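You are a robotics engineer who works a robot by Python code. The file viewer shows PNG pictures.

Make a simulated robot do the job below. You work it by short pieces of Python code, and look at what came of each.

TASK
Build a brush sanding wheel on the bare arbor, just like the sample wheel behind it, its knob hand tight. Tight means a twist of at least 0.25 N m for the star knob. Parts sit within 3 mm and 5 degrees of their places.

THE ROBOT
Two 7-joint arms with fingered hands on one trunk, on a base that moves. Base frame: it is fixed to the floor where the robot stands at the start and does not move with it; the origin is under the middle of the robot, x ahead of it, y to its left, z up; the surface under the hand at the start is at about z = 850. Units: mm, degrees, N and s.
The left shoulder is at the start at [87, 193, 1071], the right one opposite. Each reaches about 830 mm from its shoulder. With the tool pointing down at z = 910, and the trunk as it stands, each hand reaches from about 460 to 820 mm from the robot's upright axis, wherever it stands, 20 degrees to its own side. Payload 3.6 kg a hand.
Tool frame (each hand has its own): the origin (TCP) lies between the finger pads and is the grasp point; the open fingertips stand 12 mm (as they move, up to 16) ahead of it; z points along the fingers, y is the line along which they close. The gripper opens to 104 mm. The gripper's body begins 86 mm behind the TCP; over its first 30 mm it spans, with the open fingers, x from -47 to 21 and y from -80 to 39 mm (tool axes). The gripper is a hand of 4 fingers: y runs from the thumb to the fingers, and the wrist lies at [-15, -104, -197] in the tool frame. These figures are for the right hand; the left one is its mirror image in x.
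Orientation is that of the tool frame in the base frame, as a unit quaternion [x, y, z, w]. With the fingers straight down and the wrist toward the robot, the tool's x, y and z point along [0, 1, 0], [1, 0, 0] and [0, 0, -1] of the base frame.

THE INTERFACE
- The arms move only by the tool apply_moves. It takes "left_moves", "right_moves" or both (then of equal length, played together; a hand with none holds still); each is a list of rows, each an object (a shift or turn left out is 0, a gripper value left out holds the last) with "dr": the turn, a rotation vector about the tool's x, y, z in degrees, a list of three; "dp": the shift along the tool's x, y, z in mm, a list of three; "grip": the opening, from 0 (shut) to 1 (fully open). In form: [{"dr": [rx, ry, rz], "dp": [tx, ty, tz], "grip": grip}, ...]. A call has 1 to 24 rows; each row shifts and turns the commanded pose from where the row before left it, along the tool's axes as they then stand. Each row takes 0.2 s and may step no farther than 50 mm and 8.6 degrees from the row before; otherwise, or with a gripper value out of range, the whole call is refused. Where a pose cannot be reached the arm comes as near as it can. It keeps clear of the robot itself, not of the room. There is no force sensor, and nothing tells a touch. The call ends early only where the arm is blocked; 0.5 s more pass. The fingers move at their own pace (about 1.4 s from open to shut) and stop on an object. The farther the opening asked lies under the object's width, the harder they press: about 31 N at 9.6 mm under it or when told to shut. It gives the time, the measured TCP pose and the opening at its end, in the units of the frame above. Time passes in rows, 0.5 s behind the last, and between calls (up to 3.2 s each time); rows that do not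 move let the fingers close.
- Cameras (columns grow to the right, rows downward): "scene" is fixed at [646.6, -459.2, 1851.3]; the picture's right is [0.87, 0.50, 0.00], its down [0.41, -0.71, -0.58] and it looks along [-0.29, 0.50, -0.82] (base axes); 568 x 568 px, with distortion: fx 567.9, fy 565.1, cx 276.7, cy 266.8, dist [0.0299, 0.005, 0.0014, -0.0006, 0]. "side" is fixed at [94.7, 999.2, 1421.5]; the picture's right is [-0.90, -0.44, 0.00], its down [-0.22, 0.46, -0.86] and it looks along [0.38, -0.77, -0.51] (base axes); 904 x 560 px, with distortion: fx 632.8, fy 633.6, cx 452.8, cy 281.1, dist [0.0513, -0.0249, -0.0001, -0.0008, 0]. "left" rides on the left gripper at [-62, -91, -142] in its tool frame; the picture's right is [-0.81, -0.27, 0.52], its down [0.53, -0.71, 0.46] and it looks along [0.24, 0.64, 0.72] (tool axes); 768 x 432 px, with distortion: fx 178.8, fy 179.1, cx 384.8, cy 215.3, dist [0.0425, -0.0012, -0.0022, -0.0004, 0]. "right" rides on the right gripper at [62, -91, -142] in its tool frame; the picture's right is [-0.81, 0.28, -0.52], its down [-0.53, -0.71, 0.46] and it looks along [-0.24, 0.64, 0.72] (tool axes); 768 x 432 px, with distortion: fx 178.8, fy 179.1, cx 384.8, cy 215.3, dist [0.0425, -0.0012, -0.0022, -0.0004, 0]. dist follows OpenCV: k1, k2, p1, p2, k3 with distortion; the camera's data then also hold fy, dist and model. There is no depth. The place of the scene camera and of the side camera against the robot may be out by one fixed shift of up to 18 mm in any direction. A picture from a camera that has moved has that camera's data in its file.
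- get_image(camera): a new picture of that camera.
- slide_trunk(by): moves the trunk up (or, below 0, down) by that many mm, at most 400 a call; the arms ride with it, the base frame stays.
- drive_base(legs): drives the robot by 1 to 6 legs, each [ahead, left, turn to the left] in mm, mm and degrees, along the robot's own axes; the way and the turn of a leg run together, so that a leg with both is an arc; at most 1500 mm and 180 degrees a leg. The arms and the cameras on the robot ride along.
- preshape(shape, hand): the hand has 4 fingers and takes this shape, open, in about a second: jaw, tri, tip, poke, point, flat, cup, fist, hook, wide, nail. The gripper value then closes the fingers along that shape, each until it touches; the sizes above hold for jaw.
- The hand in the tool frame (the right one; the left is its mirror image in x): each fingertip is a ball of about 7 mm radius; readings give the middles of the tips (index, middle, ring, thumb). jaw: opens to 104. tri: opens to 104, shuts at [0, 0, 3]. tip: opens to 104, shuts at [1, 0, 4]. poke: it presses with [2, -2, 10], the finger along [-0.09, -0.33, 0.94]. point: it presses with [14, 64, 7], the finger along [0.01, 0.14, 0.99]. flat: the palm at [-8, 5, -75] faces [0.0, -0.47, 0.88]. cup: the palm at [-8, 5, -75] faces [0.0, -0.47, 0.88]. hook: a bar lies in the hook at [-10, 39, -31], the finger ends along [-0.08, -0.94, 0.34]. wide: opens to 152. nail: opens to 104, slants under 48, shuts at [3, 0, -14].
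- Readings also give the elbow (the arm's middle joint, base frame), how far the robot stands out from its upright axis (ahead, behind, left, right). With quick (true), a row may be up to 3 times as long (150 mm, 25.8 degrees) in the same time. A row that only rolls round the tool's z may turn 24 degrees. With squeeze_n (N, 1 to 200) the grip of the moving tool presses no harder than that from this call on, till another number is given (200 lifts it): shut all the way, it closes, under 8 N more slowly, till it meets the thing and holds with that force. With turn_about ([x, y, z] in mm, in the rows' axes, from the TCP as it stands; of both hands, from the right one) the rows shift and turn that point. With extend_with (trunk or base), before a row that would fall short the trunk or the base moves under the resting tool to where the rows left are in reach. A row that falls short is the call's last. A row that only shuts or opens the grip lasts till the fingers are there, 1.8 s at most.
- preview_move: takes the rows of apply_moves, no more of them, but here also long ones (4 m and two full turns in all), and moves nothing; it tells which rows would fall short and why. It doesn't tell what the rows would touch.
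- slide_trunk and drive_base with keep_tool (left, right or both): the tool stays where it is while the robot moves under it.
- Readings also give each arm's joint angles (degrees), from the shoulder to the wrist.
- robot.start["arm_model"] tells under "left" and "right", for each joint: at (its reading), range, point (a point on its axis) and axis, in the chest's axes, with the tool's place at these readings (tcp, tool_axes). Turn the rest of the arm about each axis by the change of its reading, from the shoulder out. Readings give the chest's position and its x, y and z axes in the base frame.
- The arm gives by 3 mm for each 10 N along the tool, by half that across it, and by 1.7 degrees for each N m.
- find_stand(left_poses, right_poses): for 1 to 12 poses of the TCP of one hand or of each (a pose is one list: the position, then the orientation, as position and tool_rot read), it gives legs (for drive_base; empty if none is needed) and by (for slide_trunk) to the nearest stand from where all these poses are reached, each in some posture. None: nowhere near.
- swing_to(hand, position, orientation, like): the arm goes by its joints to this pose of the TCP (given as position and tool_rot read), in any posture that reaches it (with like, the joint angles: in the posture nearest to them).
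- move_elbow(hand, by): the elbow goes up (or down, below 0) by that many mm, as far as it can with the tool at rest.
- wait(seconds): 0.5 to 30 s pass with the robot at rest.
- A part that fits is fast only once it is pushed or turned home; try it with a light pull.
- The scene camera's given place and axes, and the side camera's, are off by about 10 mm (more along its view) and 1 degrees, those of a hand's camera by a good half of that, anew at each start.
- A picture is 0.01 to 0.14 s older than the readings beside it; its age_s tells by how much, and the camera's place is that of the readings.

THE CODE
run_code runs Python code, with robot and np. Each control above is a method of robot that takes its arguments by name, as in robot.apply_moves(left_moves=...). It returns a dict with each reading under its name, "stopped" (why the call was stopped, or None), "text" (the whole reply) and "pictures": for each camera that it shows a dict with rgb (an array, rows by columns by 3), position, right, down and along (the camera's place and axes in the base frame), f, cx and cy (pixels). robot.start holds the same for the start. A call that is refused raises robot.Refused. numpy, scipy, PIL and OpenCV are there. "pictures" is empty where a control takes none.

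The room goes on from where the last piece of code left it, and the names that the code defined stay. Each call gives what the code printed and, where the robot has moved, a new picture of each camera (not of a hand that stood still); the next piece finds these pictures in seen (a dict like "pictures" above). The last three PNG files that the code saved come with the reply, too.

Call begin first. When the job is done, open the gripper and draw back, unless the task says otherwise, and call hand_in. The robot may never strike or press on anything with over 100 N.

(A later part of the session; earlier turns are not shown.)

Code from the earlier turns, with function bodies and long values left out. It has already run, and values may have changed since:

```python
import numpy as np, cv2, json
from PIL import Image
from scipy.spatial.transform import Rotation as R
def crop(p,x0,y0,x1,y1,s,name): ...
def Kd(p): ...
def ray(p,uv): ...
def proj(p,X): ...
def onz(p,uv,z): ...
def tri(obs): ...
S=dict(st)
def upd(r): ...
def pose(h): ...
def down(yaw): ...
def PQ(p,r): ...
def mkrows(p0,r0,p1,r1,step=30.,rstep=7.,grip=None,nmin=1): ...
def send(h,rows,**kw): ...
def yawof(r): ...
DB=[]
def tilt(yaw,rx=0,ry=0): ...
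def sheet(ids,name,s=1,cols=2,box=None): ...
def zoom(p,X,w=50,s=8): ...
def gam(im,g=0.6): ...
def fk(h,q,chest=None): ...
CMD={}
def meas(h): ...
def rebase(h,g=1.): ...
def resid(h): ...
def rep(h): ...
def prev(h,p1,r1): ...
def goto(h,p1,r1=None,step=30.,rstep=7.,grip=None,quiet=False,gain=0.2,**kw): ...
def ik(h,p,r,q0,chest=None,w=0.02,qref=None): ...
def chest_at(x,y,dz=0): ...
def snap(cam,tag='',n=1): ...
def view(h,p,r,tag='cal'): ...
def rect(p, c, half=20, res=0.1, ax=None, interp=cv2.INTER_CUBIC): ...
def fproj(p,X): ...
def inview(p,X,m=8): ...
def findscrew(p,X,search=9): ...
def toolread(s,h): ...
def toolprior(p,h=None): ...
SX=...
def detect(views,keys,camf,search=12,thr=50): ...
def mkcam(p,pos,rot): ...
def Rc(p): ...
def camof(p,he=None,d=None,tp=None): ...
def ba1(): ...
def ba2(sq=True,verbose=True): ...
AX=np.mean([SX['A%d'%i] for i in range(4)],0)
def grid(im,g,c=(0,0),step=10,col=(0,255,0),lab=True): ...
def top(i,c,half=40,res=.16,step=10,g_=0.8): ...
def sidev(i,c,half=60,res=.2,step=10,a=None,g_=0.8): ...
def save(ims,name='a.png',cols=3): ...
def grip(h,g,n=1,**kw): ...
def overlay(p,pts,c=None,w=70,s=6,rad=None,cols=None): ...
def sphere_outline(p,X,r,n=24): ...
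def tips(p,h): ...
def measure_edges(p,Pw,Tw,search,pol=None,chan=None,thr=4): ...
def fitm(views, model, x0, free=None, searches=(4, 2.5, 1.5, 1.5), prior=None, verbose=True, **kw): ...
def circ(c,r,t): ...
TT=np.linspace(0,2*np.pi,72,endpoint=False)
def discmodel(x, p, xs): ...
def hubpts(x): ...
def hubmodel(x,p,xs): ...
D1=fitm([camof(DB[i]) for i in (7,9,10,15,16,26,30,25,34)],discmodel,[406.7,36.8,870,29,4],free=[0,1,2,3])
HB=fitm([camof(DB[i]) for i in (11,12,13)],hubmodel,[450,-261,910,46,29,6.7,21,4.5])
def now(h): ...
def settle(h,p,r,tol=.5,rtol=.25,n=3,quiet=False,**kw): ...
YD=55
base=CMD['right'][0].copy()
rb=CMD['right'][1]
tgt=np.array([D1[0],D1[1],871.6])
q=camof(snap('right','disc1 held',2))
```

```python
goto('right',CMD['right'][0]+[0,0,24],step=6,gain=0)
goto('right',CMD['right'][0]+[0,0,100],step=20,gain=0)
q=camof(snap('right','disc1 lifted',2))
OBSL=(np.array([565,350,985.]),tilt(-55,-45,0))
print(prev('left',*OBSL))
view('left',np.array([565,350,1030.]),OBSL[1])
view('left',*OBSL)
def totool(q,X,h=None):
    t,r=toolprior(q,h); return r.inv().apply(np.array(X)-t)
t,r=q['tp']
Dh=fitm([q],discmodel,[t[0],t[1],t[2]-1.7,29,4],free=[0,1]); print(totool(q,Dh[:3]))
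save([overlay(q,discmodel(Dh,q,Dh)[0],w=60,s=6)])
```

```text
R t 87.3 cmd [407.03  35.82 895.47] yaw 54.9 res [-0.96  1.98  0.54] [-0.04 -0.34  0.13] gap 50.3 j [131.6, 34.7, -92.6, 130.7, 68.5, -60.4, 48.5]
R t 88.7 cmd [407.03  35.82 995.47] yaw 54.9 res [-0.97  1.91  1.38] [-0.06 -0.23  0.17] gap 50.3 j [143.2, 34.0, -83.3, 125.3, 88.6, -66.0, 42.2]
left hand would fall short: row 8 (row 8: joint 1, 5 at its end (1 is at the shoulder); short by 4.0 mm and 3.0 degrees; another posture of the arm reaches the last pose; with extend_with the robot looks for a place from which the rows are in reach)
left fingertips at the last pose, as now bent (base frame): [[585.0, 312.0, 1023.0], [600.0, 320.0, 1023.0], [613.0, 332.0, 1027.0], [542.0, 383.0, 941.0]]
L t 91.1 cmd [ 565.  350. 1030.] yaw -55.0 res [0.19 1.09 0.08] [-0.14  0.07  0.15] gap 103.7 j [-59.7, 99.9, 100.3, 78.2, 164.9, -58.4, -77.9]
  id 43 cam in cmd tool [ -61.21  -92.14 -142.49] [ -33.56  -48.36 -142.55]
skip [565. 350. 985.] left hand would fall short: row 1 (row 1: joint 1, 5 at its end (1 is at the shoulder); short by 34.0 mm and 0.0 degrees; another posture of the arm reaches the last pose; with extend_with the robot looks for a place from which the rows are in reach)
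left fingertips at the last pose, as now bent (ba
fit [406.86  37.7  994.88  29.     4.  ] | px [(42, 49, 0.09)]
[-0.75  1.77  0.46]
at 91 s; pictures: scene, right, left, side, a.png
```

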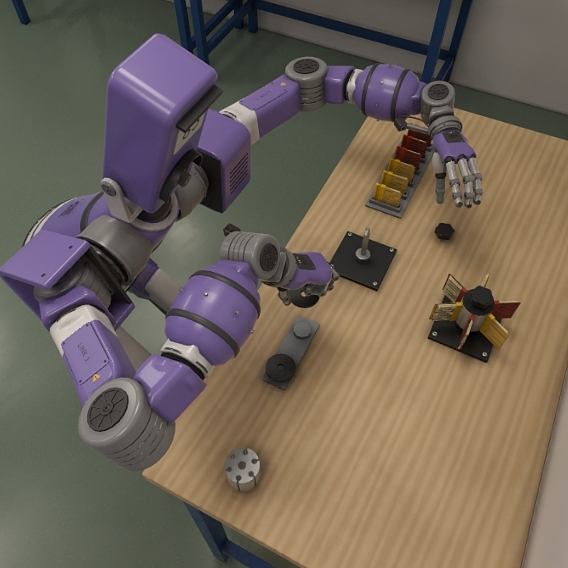

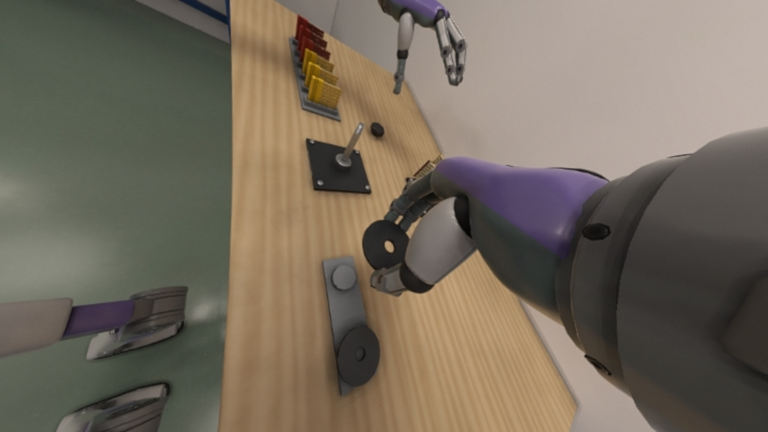

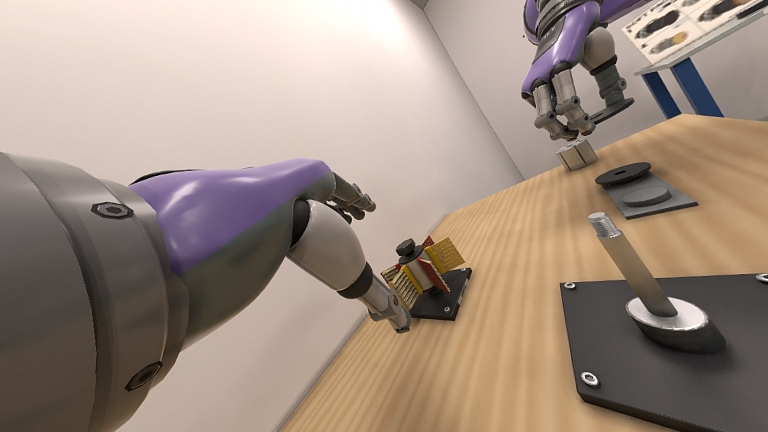

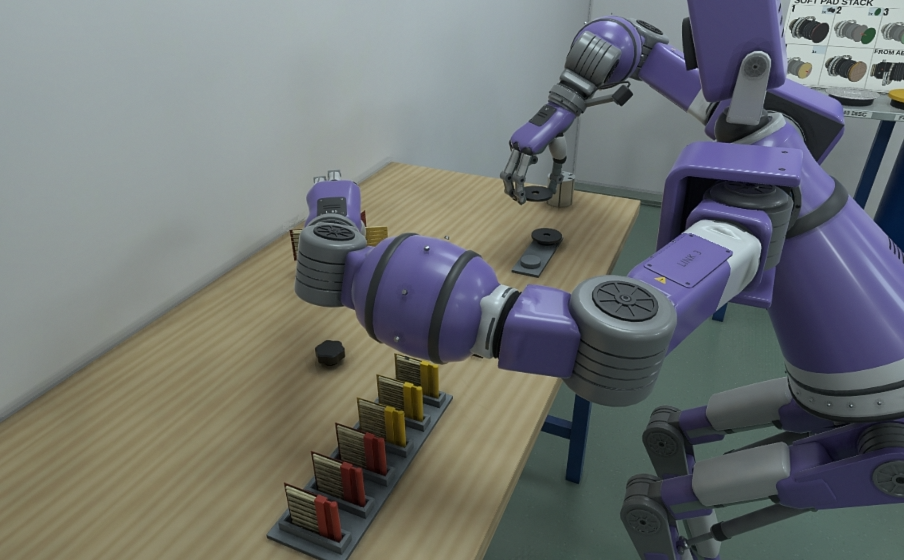

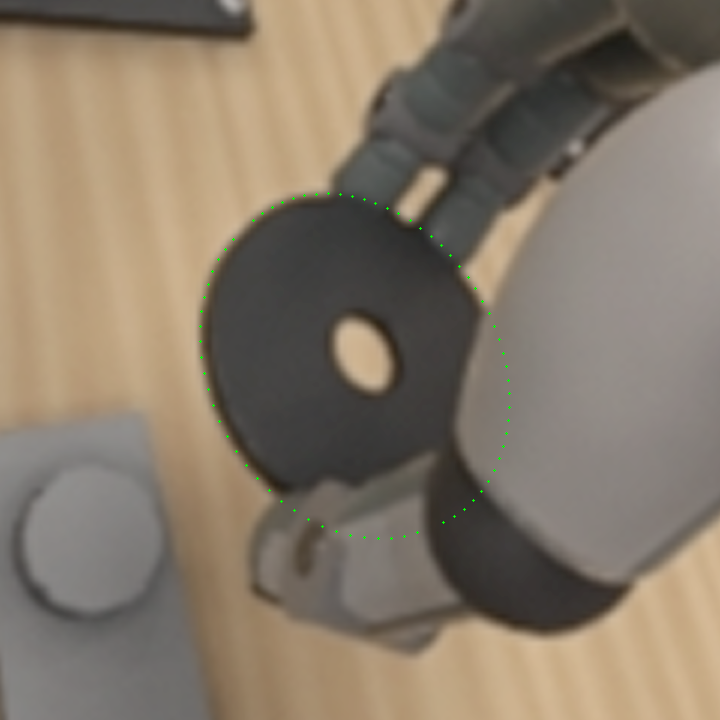

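```python
print(S['left_elbow'])
def toolof(q,h):
    if q['cam']==h:
        d=q.get('d',np.zeros(6)); return q['tp'][0]+d[:3],R.from_rotvec(d[3:],degrees=True)*q['tp'][1]
    return toolprior(q,h)
def totool(q,X,h):
    t,r=toolof(q,h); return r.inv().apply(np.array(X)-t)
def tips(p,h):
    t,r=toolof(p,h); return t+r.apply(np.array(p['S'][h+'_fingertips']))
print(totool(q,Dh[:3],'right'))
goto('right',[AX[0],AX[1]-30,1000],down(YD),gain=0)
goto('right',[AX[0],AX[1],981],down(YD),step=10,gain=0)
qr=camof(snap('right','disc over',2));ql=camof(snap('left','disc over',2))
def tiltR(a,b): return R.from_rotvec([a,b,0],degrees=True)
def disc2(x,p,xs): # cx,cy,ztop,rx,ry ; silhouette of rim and bore
    out=[]
    for rad,sg,tt in((29,1,TT),(6.75,-1,TT[::3])):
        Pl,Tl=circ([0,0,0],rad,tt); Rs=tiltR(xs[3],xs[4]); cam=Rs.inv().apply(p['position']-xs[:3])
        near=sg*((cam-Pl)[:,:2]*Pl[:,:2]).sum(1)>0
        if cam[2]<0: near=~near
        Pl[near,2]-=4; Rx=tiltR(x[3],x[4]); out.append((Rx.apply(Pl)+x[:3],Rx.apply(Tl)))
    return np.vstack([o[0] for o in out]),np.vstack([o[1] for o in out])
t,r=qr['tp']
Dh=fitm([qr,ql],disc2,[t[0],t[1]+1,t[2]-1.7,0,0]); print(totool(qr,Dh[:3],'right'),Dh[:2]-AX[:2])
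def arborpts():
    return np.vstack([circ([AX[0],AX[1],964],4,TT[::4])[0],circ([AX[0],AX[1],880],16,TT[::2])[0]])
save([overlay(q,np.vstack([disc2(Dh,q,Dh)[0],arborpts()]),c=Dh[:3]-[0,0,15],w=70,s=5) for q in(qr,ql)])
```

```text
[170.4, 496.3, 1063.9]
[-0.24  0.44  1.7 ]
R t 92.9 cmd [ 437.74  229.25 1000.  ] yaw 55.0 res [0.71 1.43 0.83] [-0.15 -0.1   0.15] gap 50.3 j [144.2, -2.3, -86.4, 89.7, 85.4, -64.3, 43.0]
R t 94.1 cmd [437.74 259.25 981.  ] yaw 55.0 res [-0.99  0.7  -1.2 ] [-0.07 -0.21  0.03] gap 50.3 j [142.2, -7.6, -87.9, 85.2, 82.7, -62.9, 44.0]
fit [437.17 260.04 978.93  -0.76   0.47] | px [(44, 64, 0.16), (45, 72, 0.25)]
[-0.03 -0.06  0.98] [-0.57  0.79]
at 94 s; pictures: scene, right, side, a.png
```

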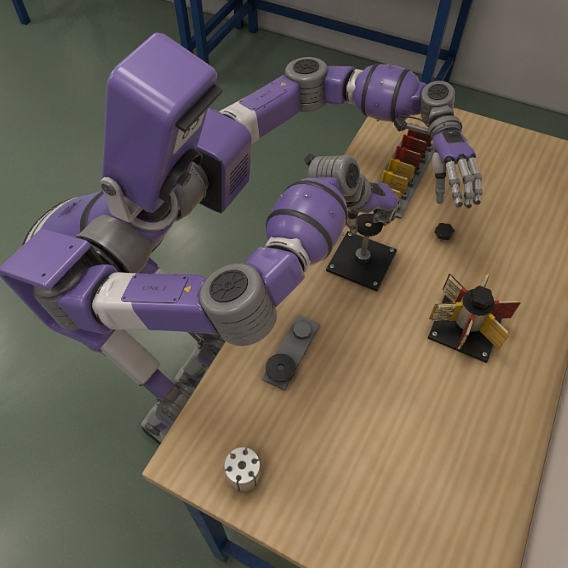

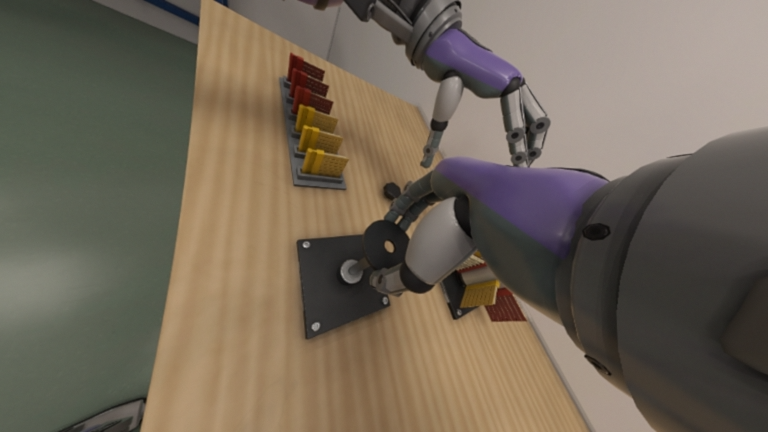

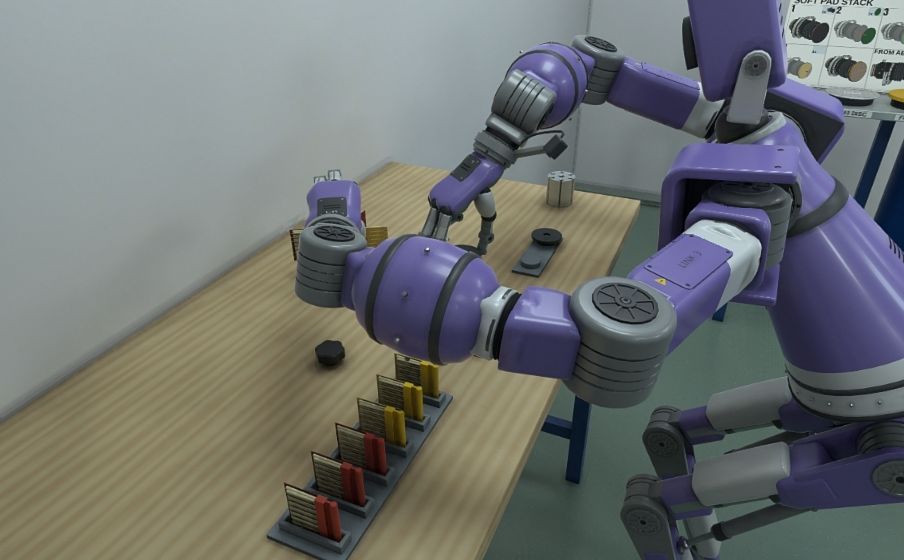

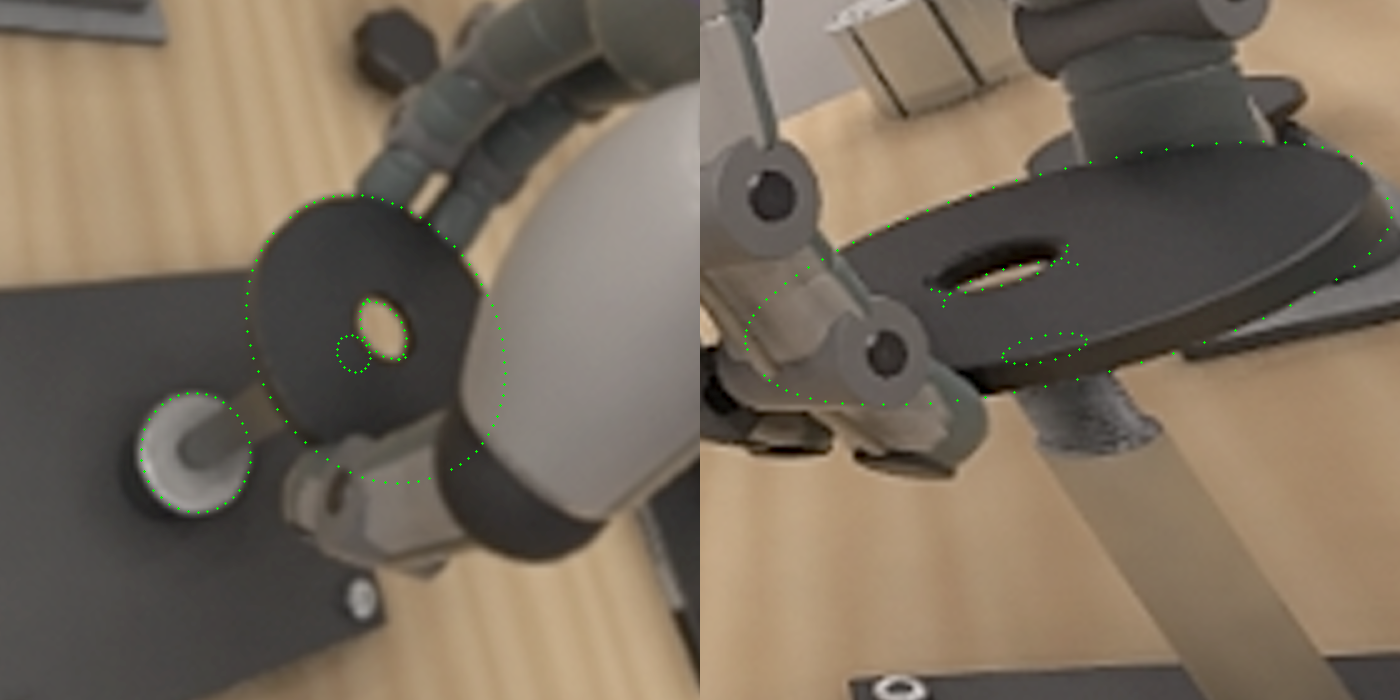

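```python
def disccheck(show=True):
    global Dh
    qr=camof(snap('right','disc',1));ql=camof(snap('left','disc',1)); t,r=qr['tp']
    Dh=fitm([qr,ql],disc2,[t[0],t[1],t[2]-1.2,Dh[3],Dh[4]],verbose=False); print('disc',Dh,'in tool',totool(qr,Dh[:3],'right'),'off',Dh[:2]-AX[:2])
    if show: save([overlay(q,np.vstack([disc2(Dh,q,Dh)[0],arborpts()]),c=Dh[:3]+[0,0,5],w=70,s=5) for q in(qr,ql)])
goto('right',CMD['right'][0]+[.4,-.7,-10],step=5,gain=0); disccheck()
if np.linalg.norm(Dh[:2]-AX[:2])<1.5:
    goto('right',CMD['right'][0]+[0,0,-13],step=3,gain=0); disccheck()
```

```text
R t 94.9 cmd [438.14 258.55 971.  ] yaw 55.0 res [-0.75  0.98  0.34] [-0.07 -0.23  0.05] gap 50.3 j [141.4, -7.4, -88.6, 86.0, 81.6, -62.3, 44.7]
disc [437.24 259.27 969.67  -0.54   0.18] in tool [-0.05 -0.2   0.85] off [-0.51  0.02]
R t 96.3 cmd [438.14 258.55 958.  ] yaw 55.0 res [ 0.58  0.1  -0.02] [-0.04 -0.25  0.06] gap 50.6 j [139.7, -7.1, -90.4, 86.9, 79.7, -60.7, 45.8]
disc [437.86 258.78 956.73  -0.66  -0.1 ] in tool [ 0.9  -0.49  0.74] off [ 0.12 -0.47]
at 96 s; pictures: scene, right, side, a.png
```

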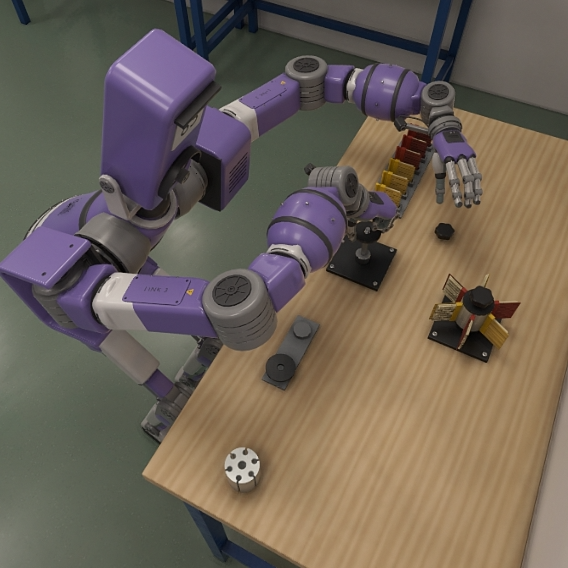

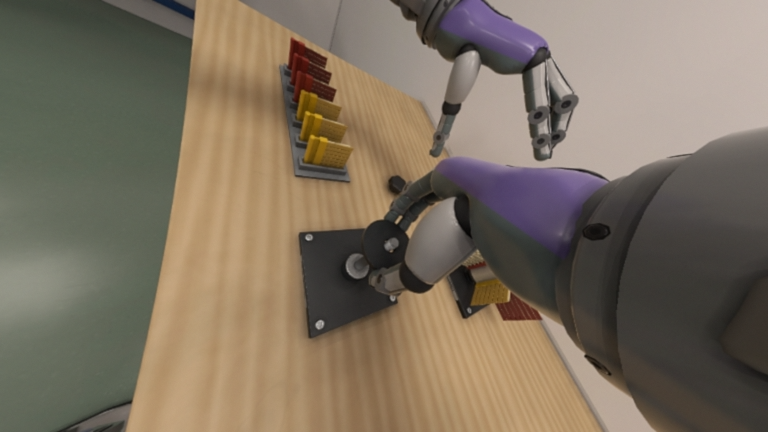

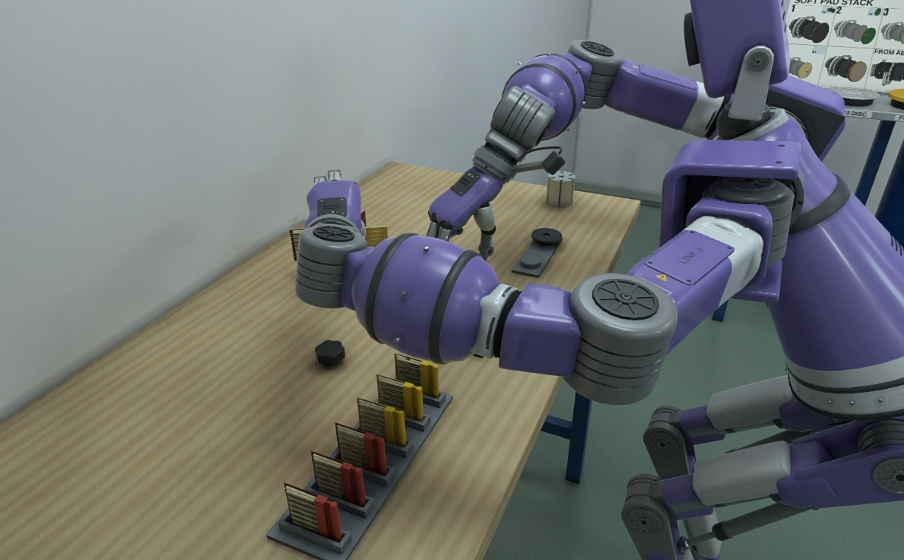

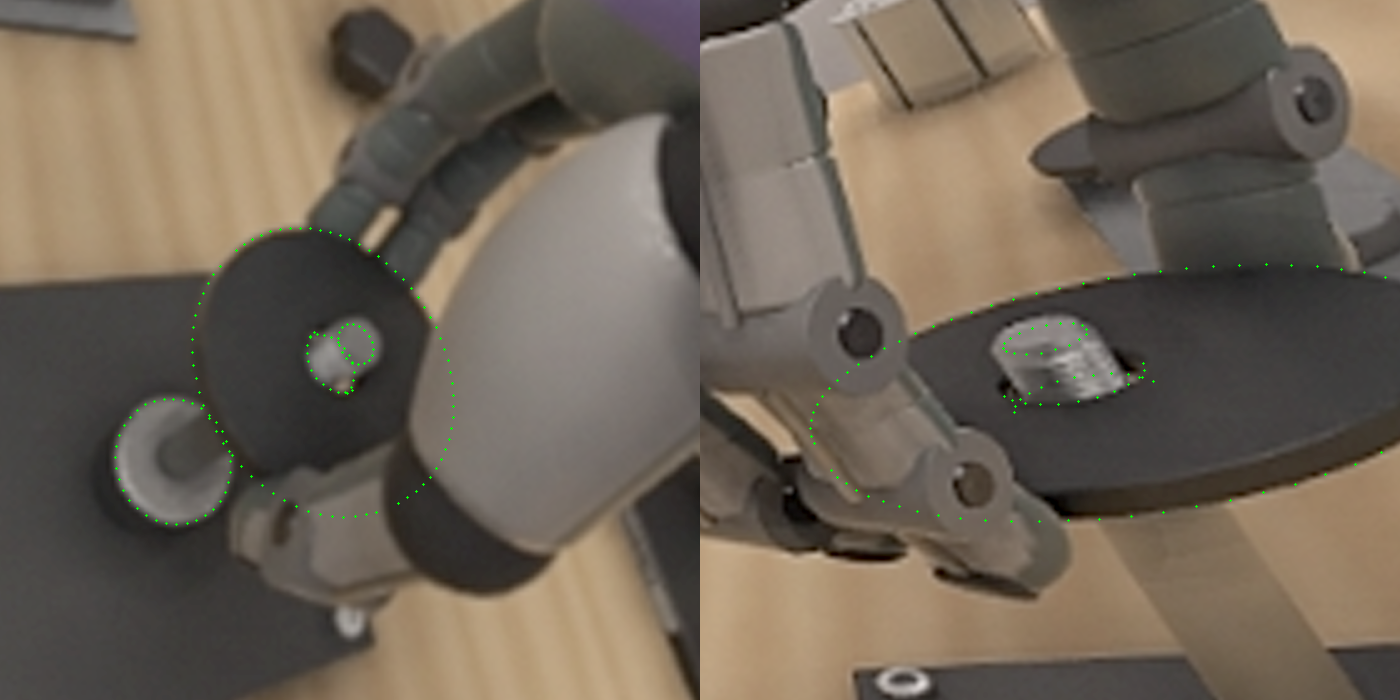

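```python
goto('right',CMD['right'][0]+[0,0,-14],step=2,gain=0); disccheck(False)
if abs(Dh[3])<3 and abs(Dh[4])<3 and Dh[2]<945:
    goto('right',CMD['right'][0]+[0,0,-30],step=4,gain=0); disccheck(False)
ql=camof(DB[-1]); Image.fromarray(gam(zoom(ql,[AX[0],AX[1],955],130,4),.7)).save('a.png')
```

```text
R t 98.0 cmd [438.14 258.55 944.  ] yaw 55.0 res [-0.68  1.03 -1.03] [-0.01 -0.3   0.03] gap 50.6 j [138.4, -7.4, -91.5, 87.5, 77.9, -59.9, 47.0]
disc [437.95 258.92 942.17  -0.37  -0.38] in tool [-0.95 -0.5   0.69] off [ 0.21 -0.33]
R t 99.9 cmd [438.14 258.55 914.  ] yaw 55.0 res [-0.49  1.51  0.48] [-0.01 -0.31 -0.02] gap 50.6 j [134.0, -7.3, -92.3, 88.7, 72.7, -59.9, 48.6]
disc [438.01 259.59 913.62  -0.29  -1.1 ] in tool [-0.52 -0.23  0.47] off [0.27 0.34]
at 100 s; pictures: scene, right, side, a.png
```

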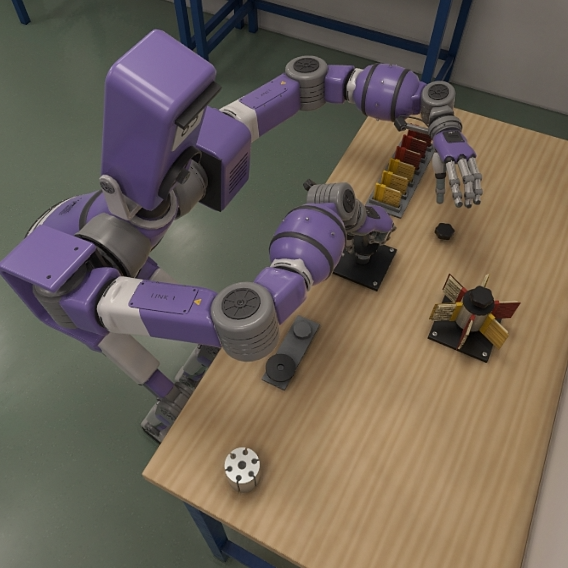

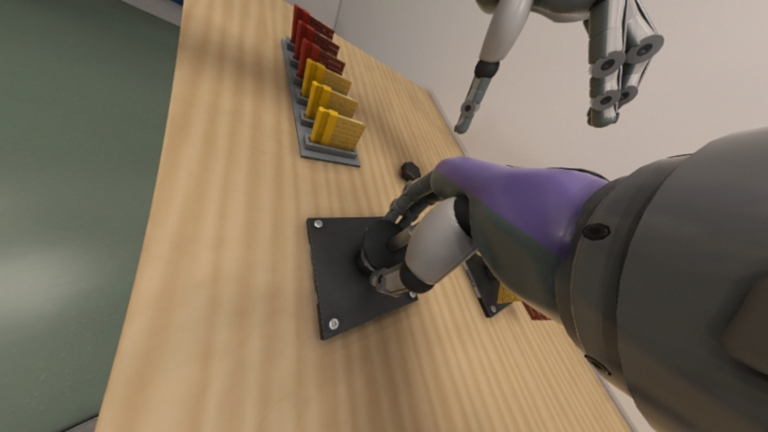

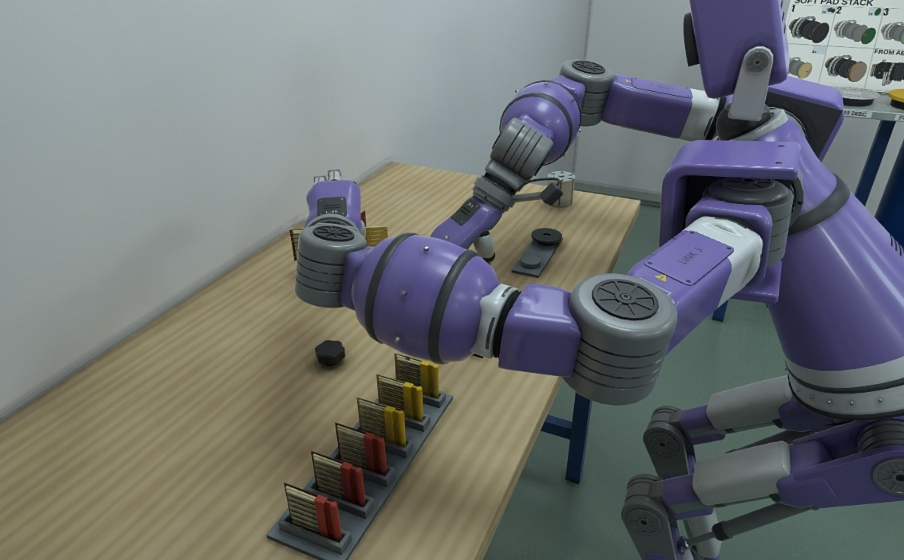

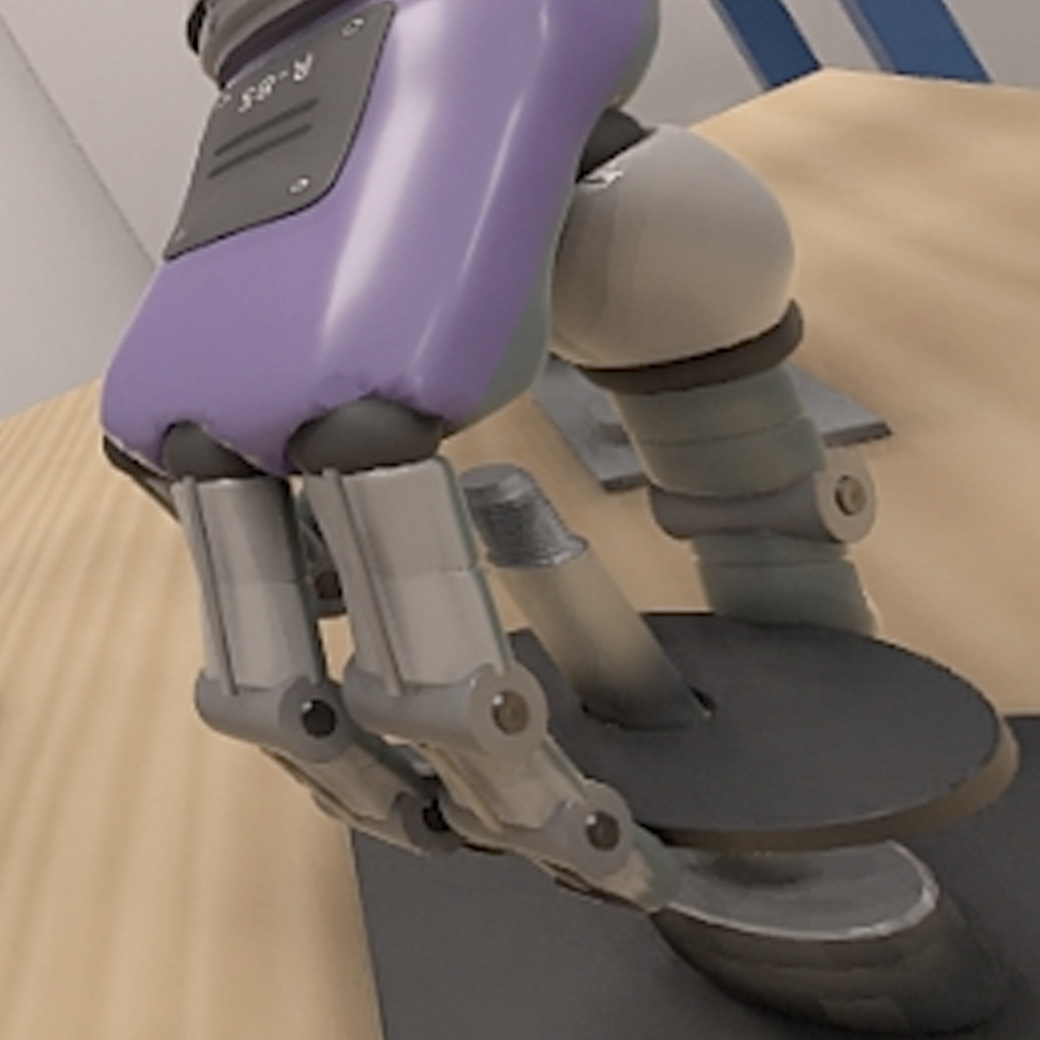

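```python
goto('right',CMD['right'][0]+[0,-.3,-18],step=3,gain=0)
grip('right',.72)
goto('right',CMD['right'][0]+[0,0,100],step=15,gain=0)
qr=camof(snap('right','disc placed',2));ql=camof(snap('left','disc placed',2))
Dh=fitm([qr,ql],disc2,[AX[0],AX[1],884,0,0])
save([overlay(q,disc2(Dh,q,Dh)[0],c=Dh[:3]+[0,0,5],w=70,s=5) for q in(qr,ql)])
```

```text
R t 101.6 cmd [438.14 258.25 896.  ] yaw 55.0 res [ 0.13  1.02 -1.38] [-0.05 -0.24  0.01] gap 50.6 j [132.0, -7.4, -93.9, 88.8, 70.3, -58.7, 49.5]
gap 74.6 tips [[9.3, 44.3, 2.9], [-8.3, 45.2, 4.3], [-25.7, -6.7, -55.3], [0.2, -46.1, 2.6]]
R t 104.9 cmd [438.14 258.25 996.  ] yaw 55.0 res [-0.9   0.78 -0.09] [-0.04 -0.22  0.08] gap 74.7 j [142.5, -7.4, -86.6, 84.5, 83.6, -64.0, 42.9]
fit [438.6  260.29 885.11  -0.12   0.12] | px [(54, 55, 0.52), (55, 60, 0.22)]
at 105 s; pictures: scene, right, side, a.png
```

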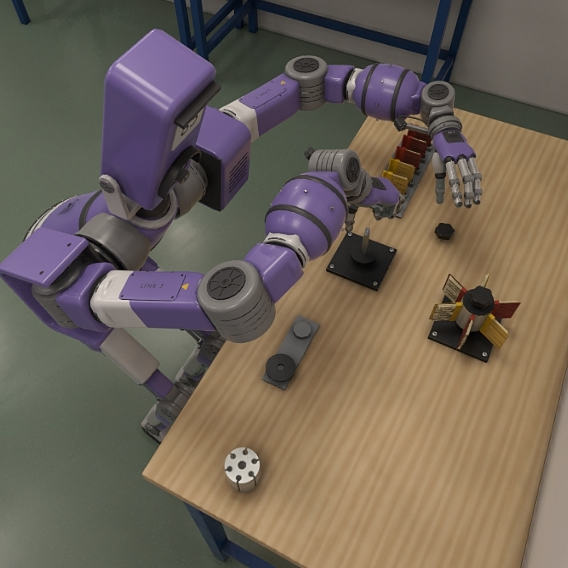

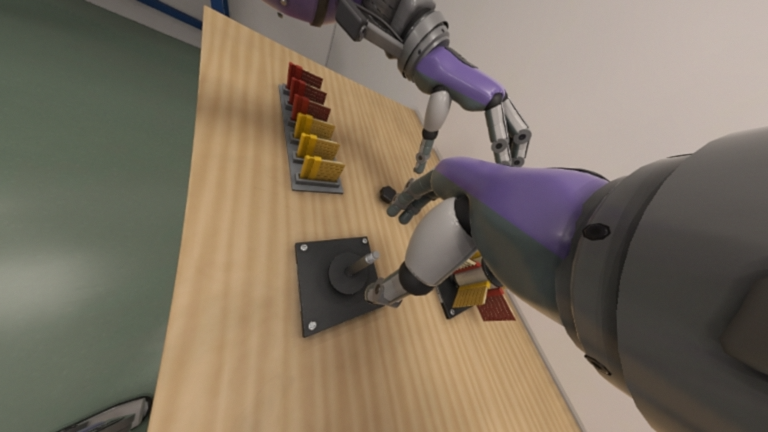

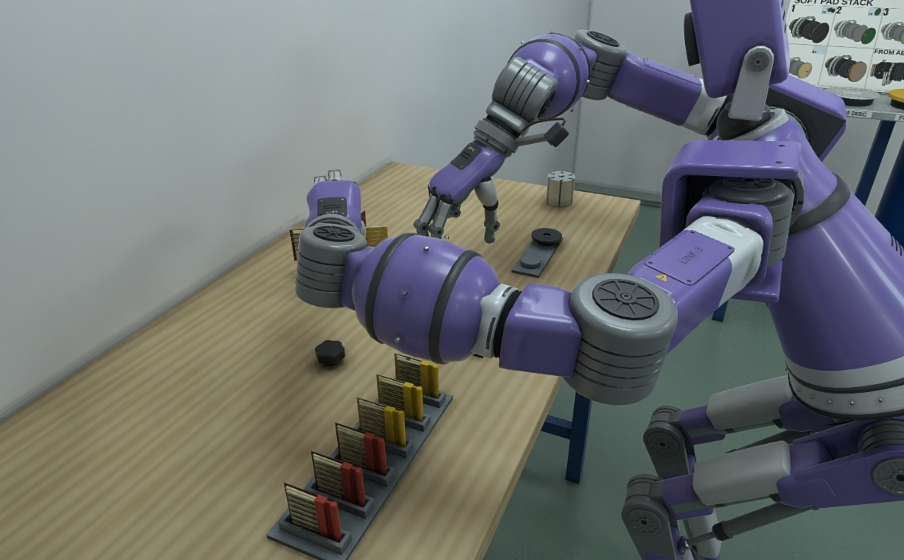

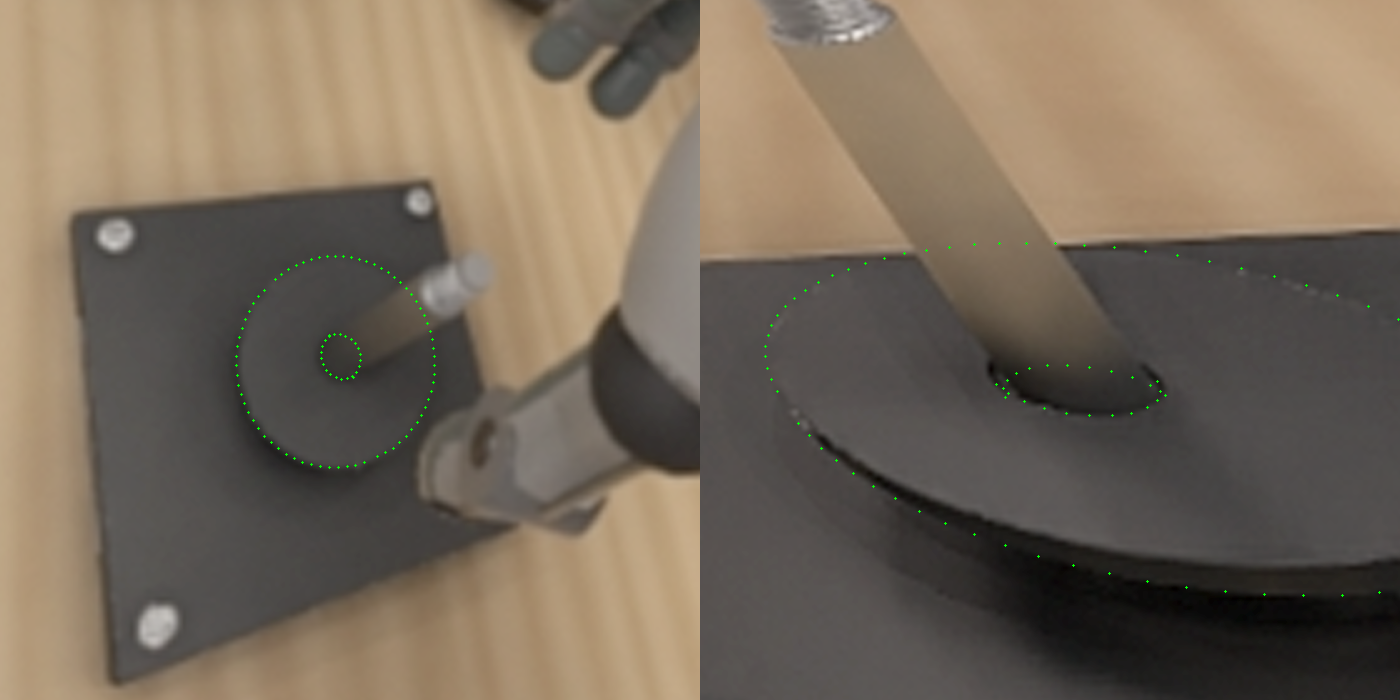

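```python
YH=76.6
goto('right',[450,150,1010],down(60),gain=0,grip=.85)
print(prev('right',[HB[0],HB[1],980],down(YH)))
goto('right',[HB[0],HB[1],980],down(YH),gain=0)
goto('right',[HB[0],HB[1],935],down(YH),step=15,gain=0)
q=camof(snap('right','over hub',2))
HB2=fitm([q]+[camof(DB[i]) for i in (11,12,13)],hubmodel,HB)
fitm([q],hubmodel,HB2,free=[0,1,3])
BX=np.mean([SX['B%d'%i] for i in range(4)],0);print(BX)
save([top(i,[BX[0],BX[1],944],95,.25,20) for i in (23,24,6,29)],cols=2)
```

```text
R t 106.2 cmd [ 450.  150. 1010.] yaw 60.0 res [-2.    2.49 -1.54] [0.03 0.01 0.03] gap 87.5 j [142.5, 12.4, -84.5, 100.8, 89.6, -64.0, 33.9]
every row is in reach
right fingertips at the last pose, as now bent (base frame): [[453.0, -208.0, 975.0], [469.0, -213.0, 975.0], [472.0, -273.0, 1035.0], [437.0, -311.0, 976.0]]
R t 109.4 cmd [ 450.59 -261.15  980.  ] yaw 76.6 res [ 0.67 -1.24 -2.46] [ 0.37 -0.15  0.04] gap 87.5 j [125.6, 75.1, -73.1, 105.7, 121.4, -80.2, -43.3]
R t 110.4 cmd [ 450.59 -261.15  935.  ] yaw 76.6 res [-0.46 -1.2  -2.05] [ 0.12 -0.18  0.03] gap 87.5 j [119.9, 77.1, -74.7, 108.5, 119.0, -74.4, -46.2]
fit [ 450.65 -261.19  908.7    46.57   29.24    6.7    21.2     4.37] | px [(56, 152, 0.36), (11, 156, 0.12), (12, 156, 0.16), (13, 154, 0.17)]
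fit [ 451.12 -261.46  908.7    46.49   29.24    6.7    21.2     4.37] | px [(56, 153, 0.15)]
[689.92 209.64 863.34]
at 110 s; pictures: scene, right, side, a.png
```

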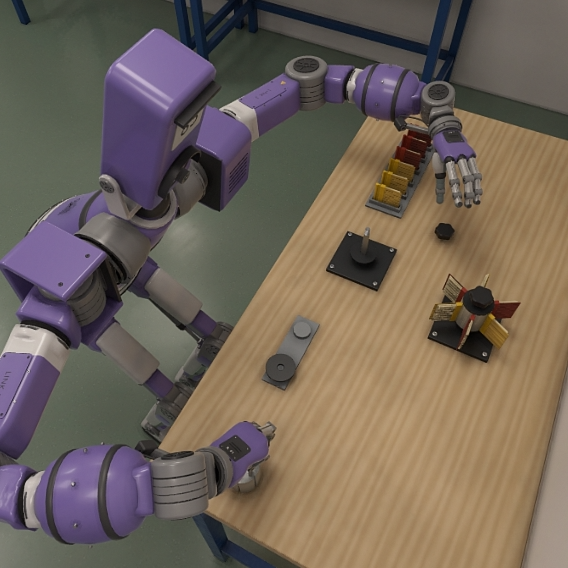

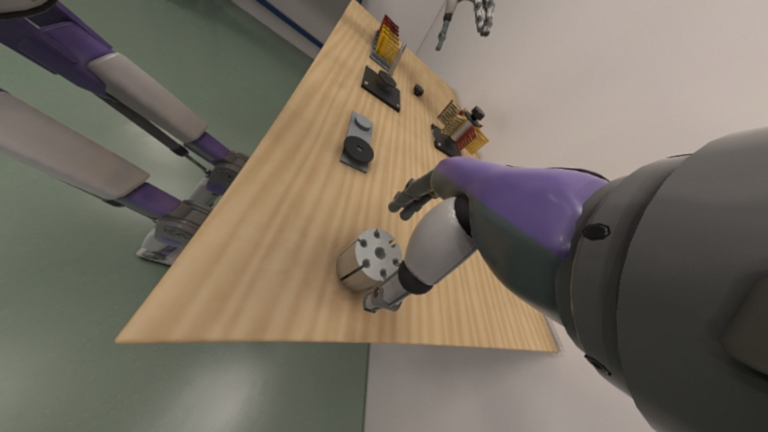

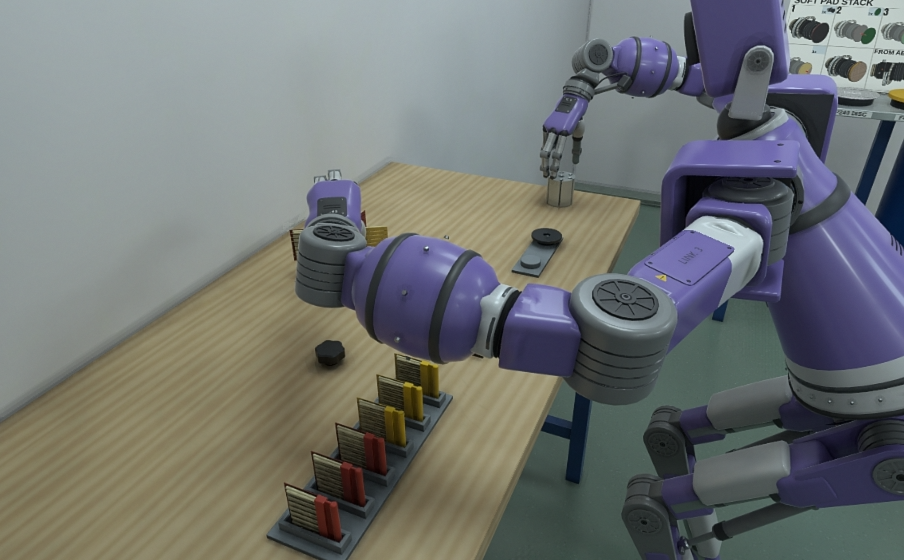

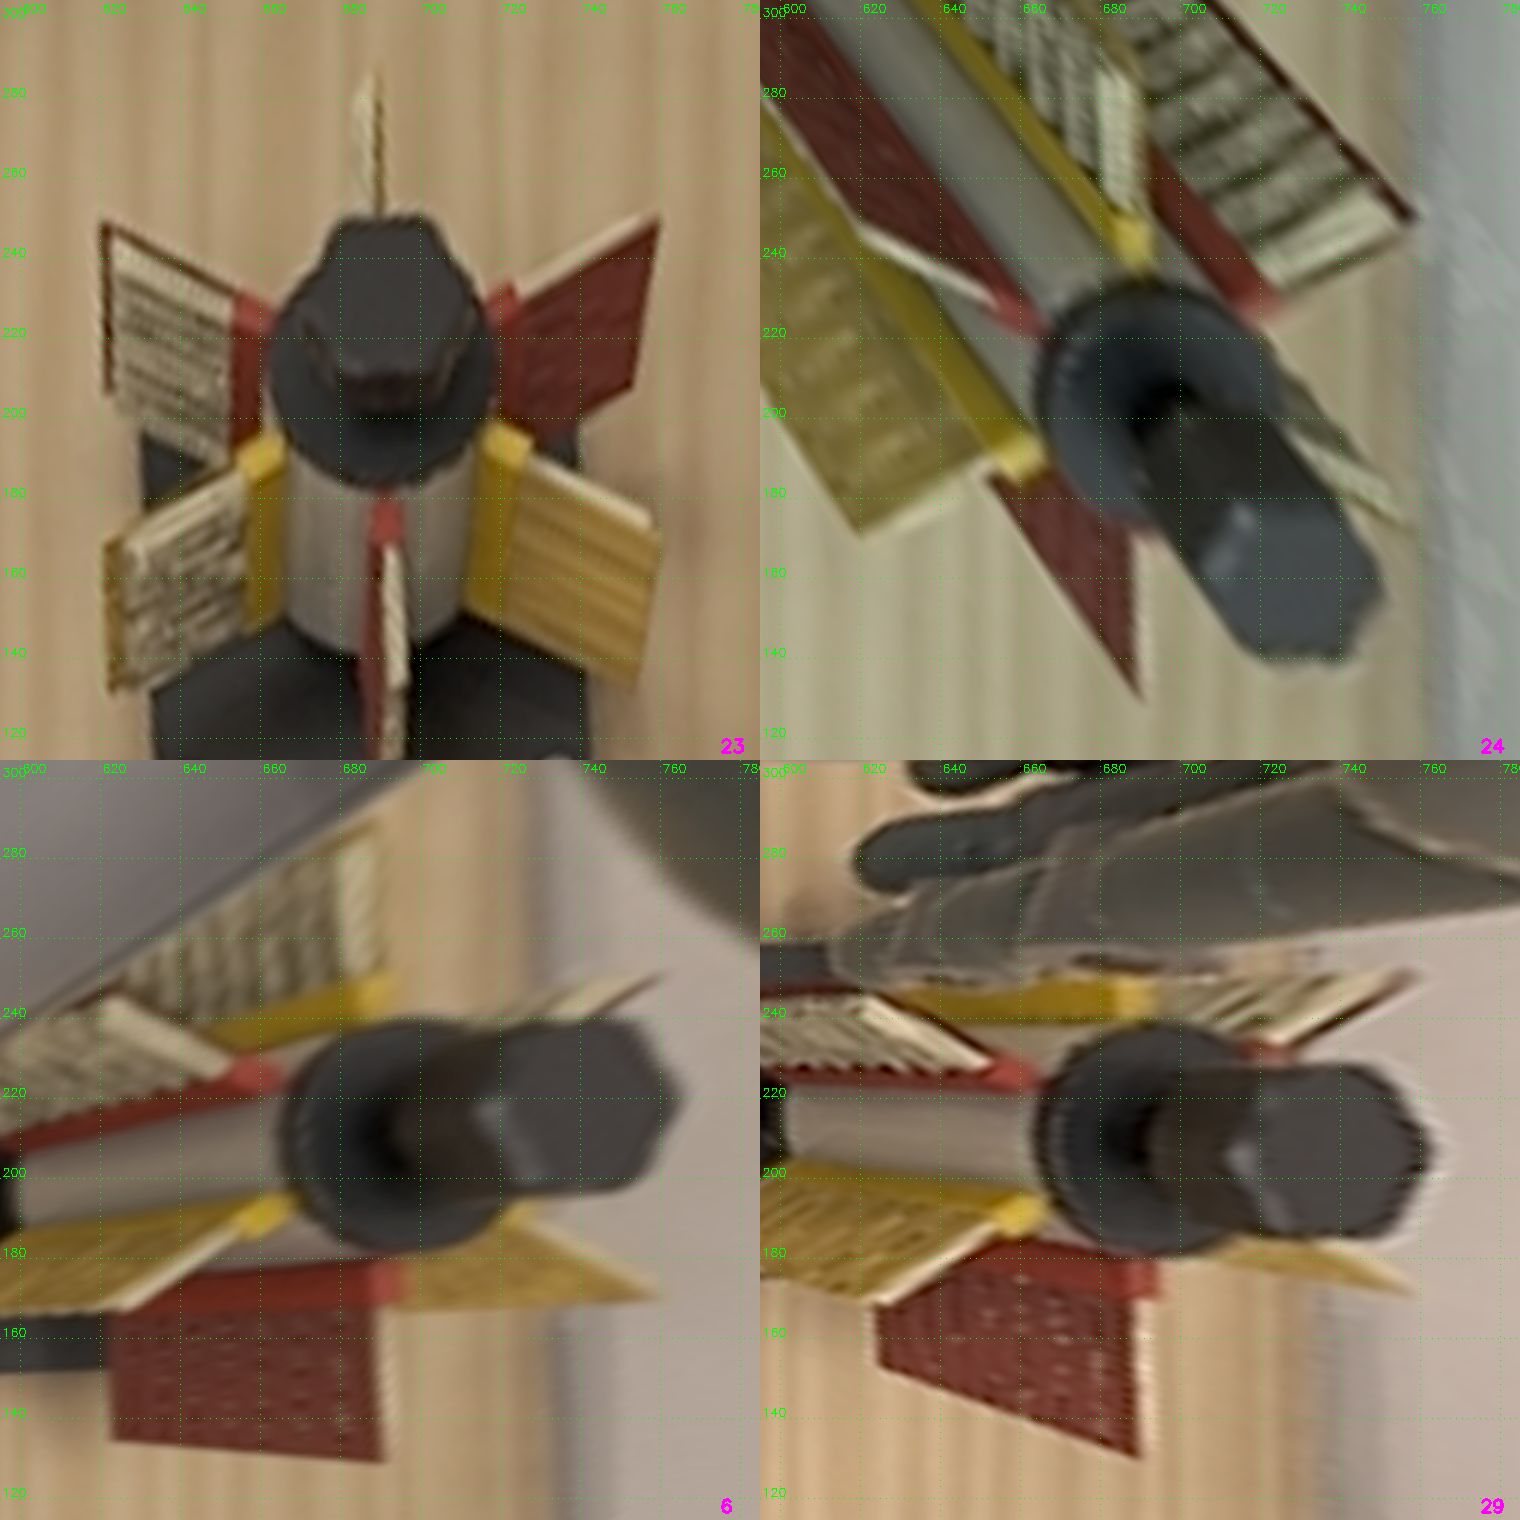

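```python
tgt=np.array([450.6,-261.2,895])
goto('right',tgt+[.4,1.2,1.5],down(YH),step=10,gain=0)
settle('right',tgt,down(YH),tol=1.2,rtol=.4,n=2)
grip('right',0,squeeze_n=25)
q=camof(snap('right','hub held',1)); Hh=fitm([q],hubmodel,[450.6,-261.2,909.5,46.6,29,6.7,21,4.4],free=[0,1,3]); print(totool(q,Hh[:3],'right'))
goto('right',CMD['right'][0]+[0,0,20],step=5,gain=0)
goto('right',CMD['right'][0]+[0,0,110],step=20,gain=0)
q=camof(snap('right','hub held',2)); t,r=q['tp'];Hh=fitm([q],hubmodel,[t[0],t[1],t[2]+14.5,46.6,29,6.7,21,4.4],free=[0,1,3]); print(totool(q,Hh[:3],'right'))
save([overlay(q,hubpts(Hh)[0],w=60,s=6)])
```

```text
R t 111.5 cmd [ 451.  -260.   896.5] yaw 76.6 res [-0.57 -1.5  -0.62] [ 0.13 -0.22  0.03] gap 87.5 j [115.2, 77.8, -76.2, 109.4, 117.1, -69.5, -49.0]
gap 52.9 tips [[9.1, 32.5, 3.8], [-9.0, 33.0, 3.0], [-25.1, -6.8, -56.8], [-0.4, -35.6, 3.4]]
fit [ 450.05 -261.96  909.5    46.75   29.      6.7    21.      4.4 ] | px [(57, 108, 0.3)]
[ -0.47  -1.02 -13.78]
R t 114.6 cmd [ 451.  -260.   916.5] yaw 76.6 res [ 0.59 -0.57 -0.83] [ 0.18 -0.2   0.04] gap 42.3 j [116.9, 77.1, -74.4, 108.9, 117.9, -72.2, -47.2]
R t 116.2 cmd [ 451.  -260.  1026.5] yaw 76.6 res [-1.    0.32  1.71] [ 0.14 -0.15  0.03] gap 42.1 j [129.2, 71.8, -68.1, 102.4, 122.7, -87.3, -38.7]
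fit [ 450.75 -261.16 1042.46   46.66   29.      6.7    21.      4.4 ] | px [(58, 95, 0.29)]
[ -1.18  -1.43 -14.5 ]
at 116 s; pictures: scene, right, side, a.png
```

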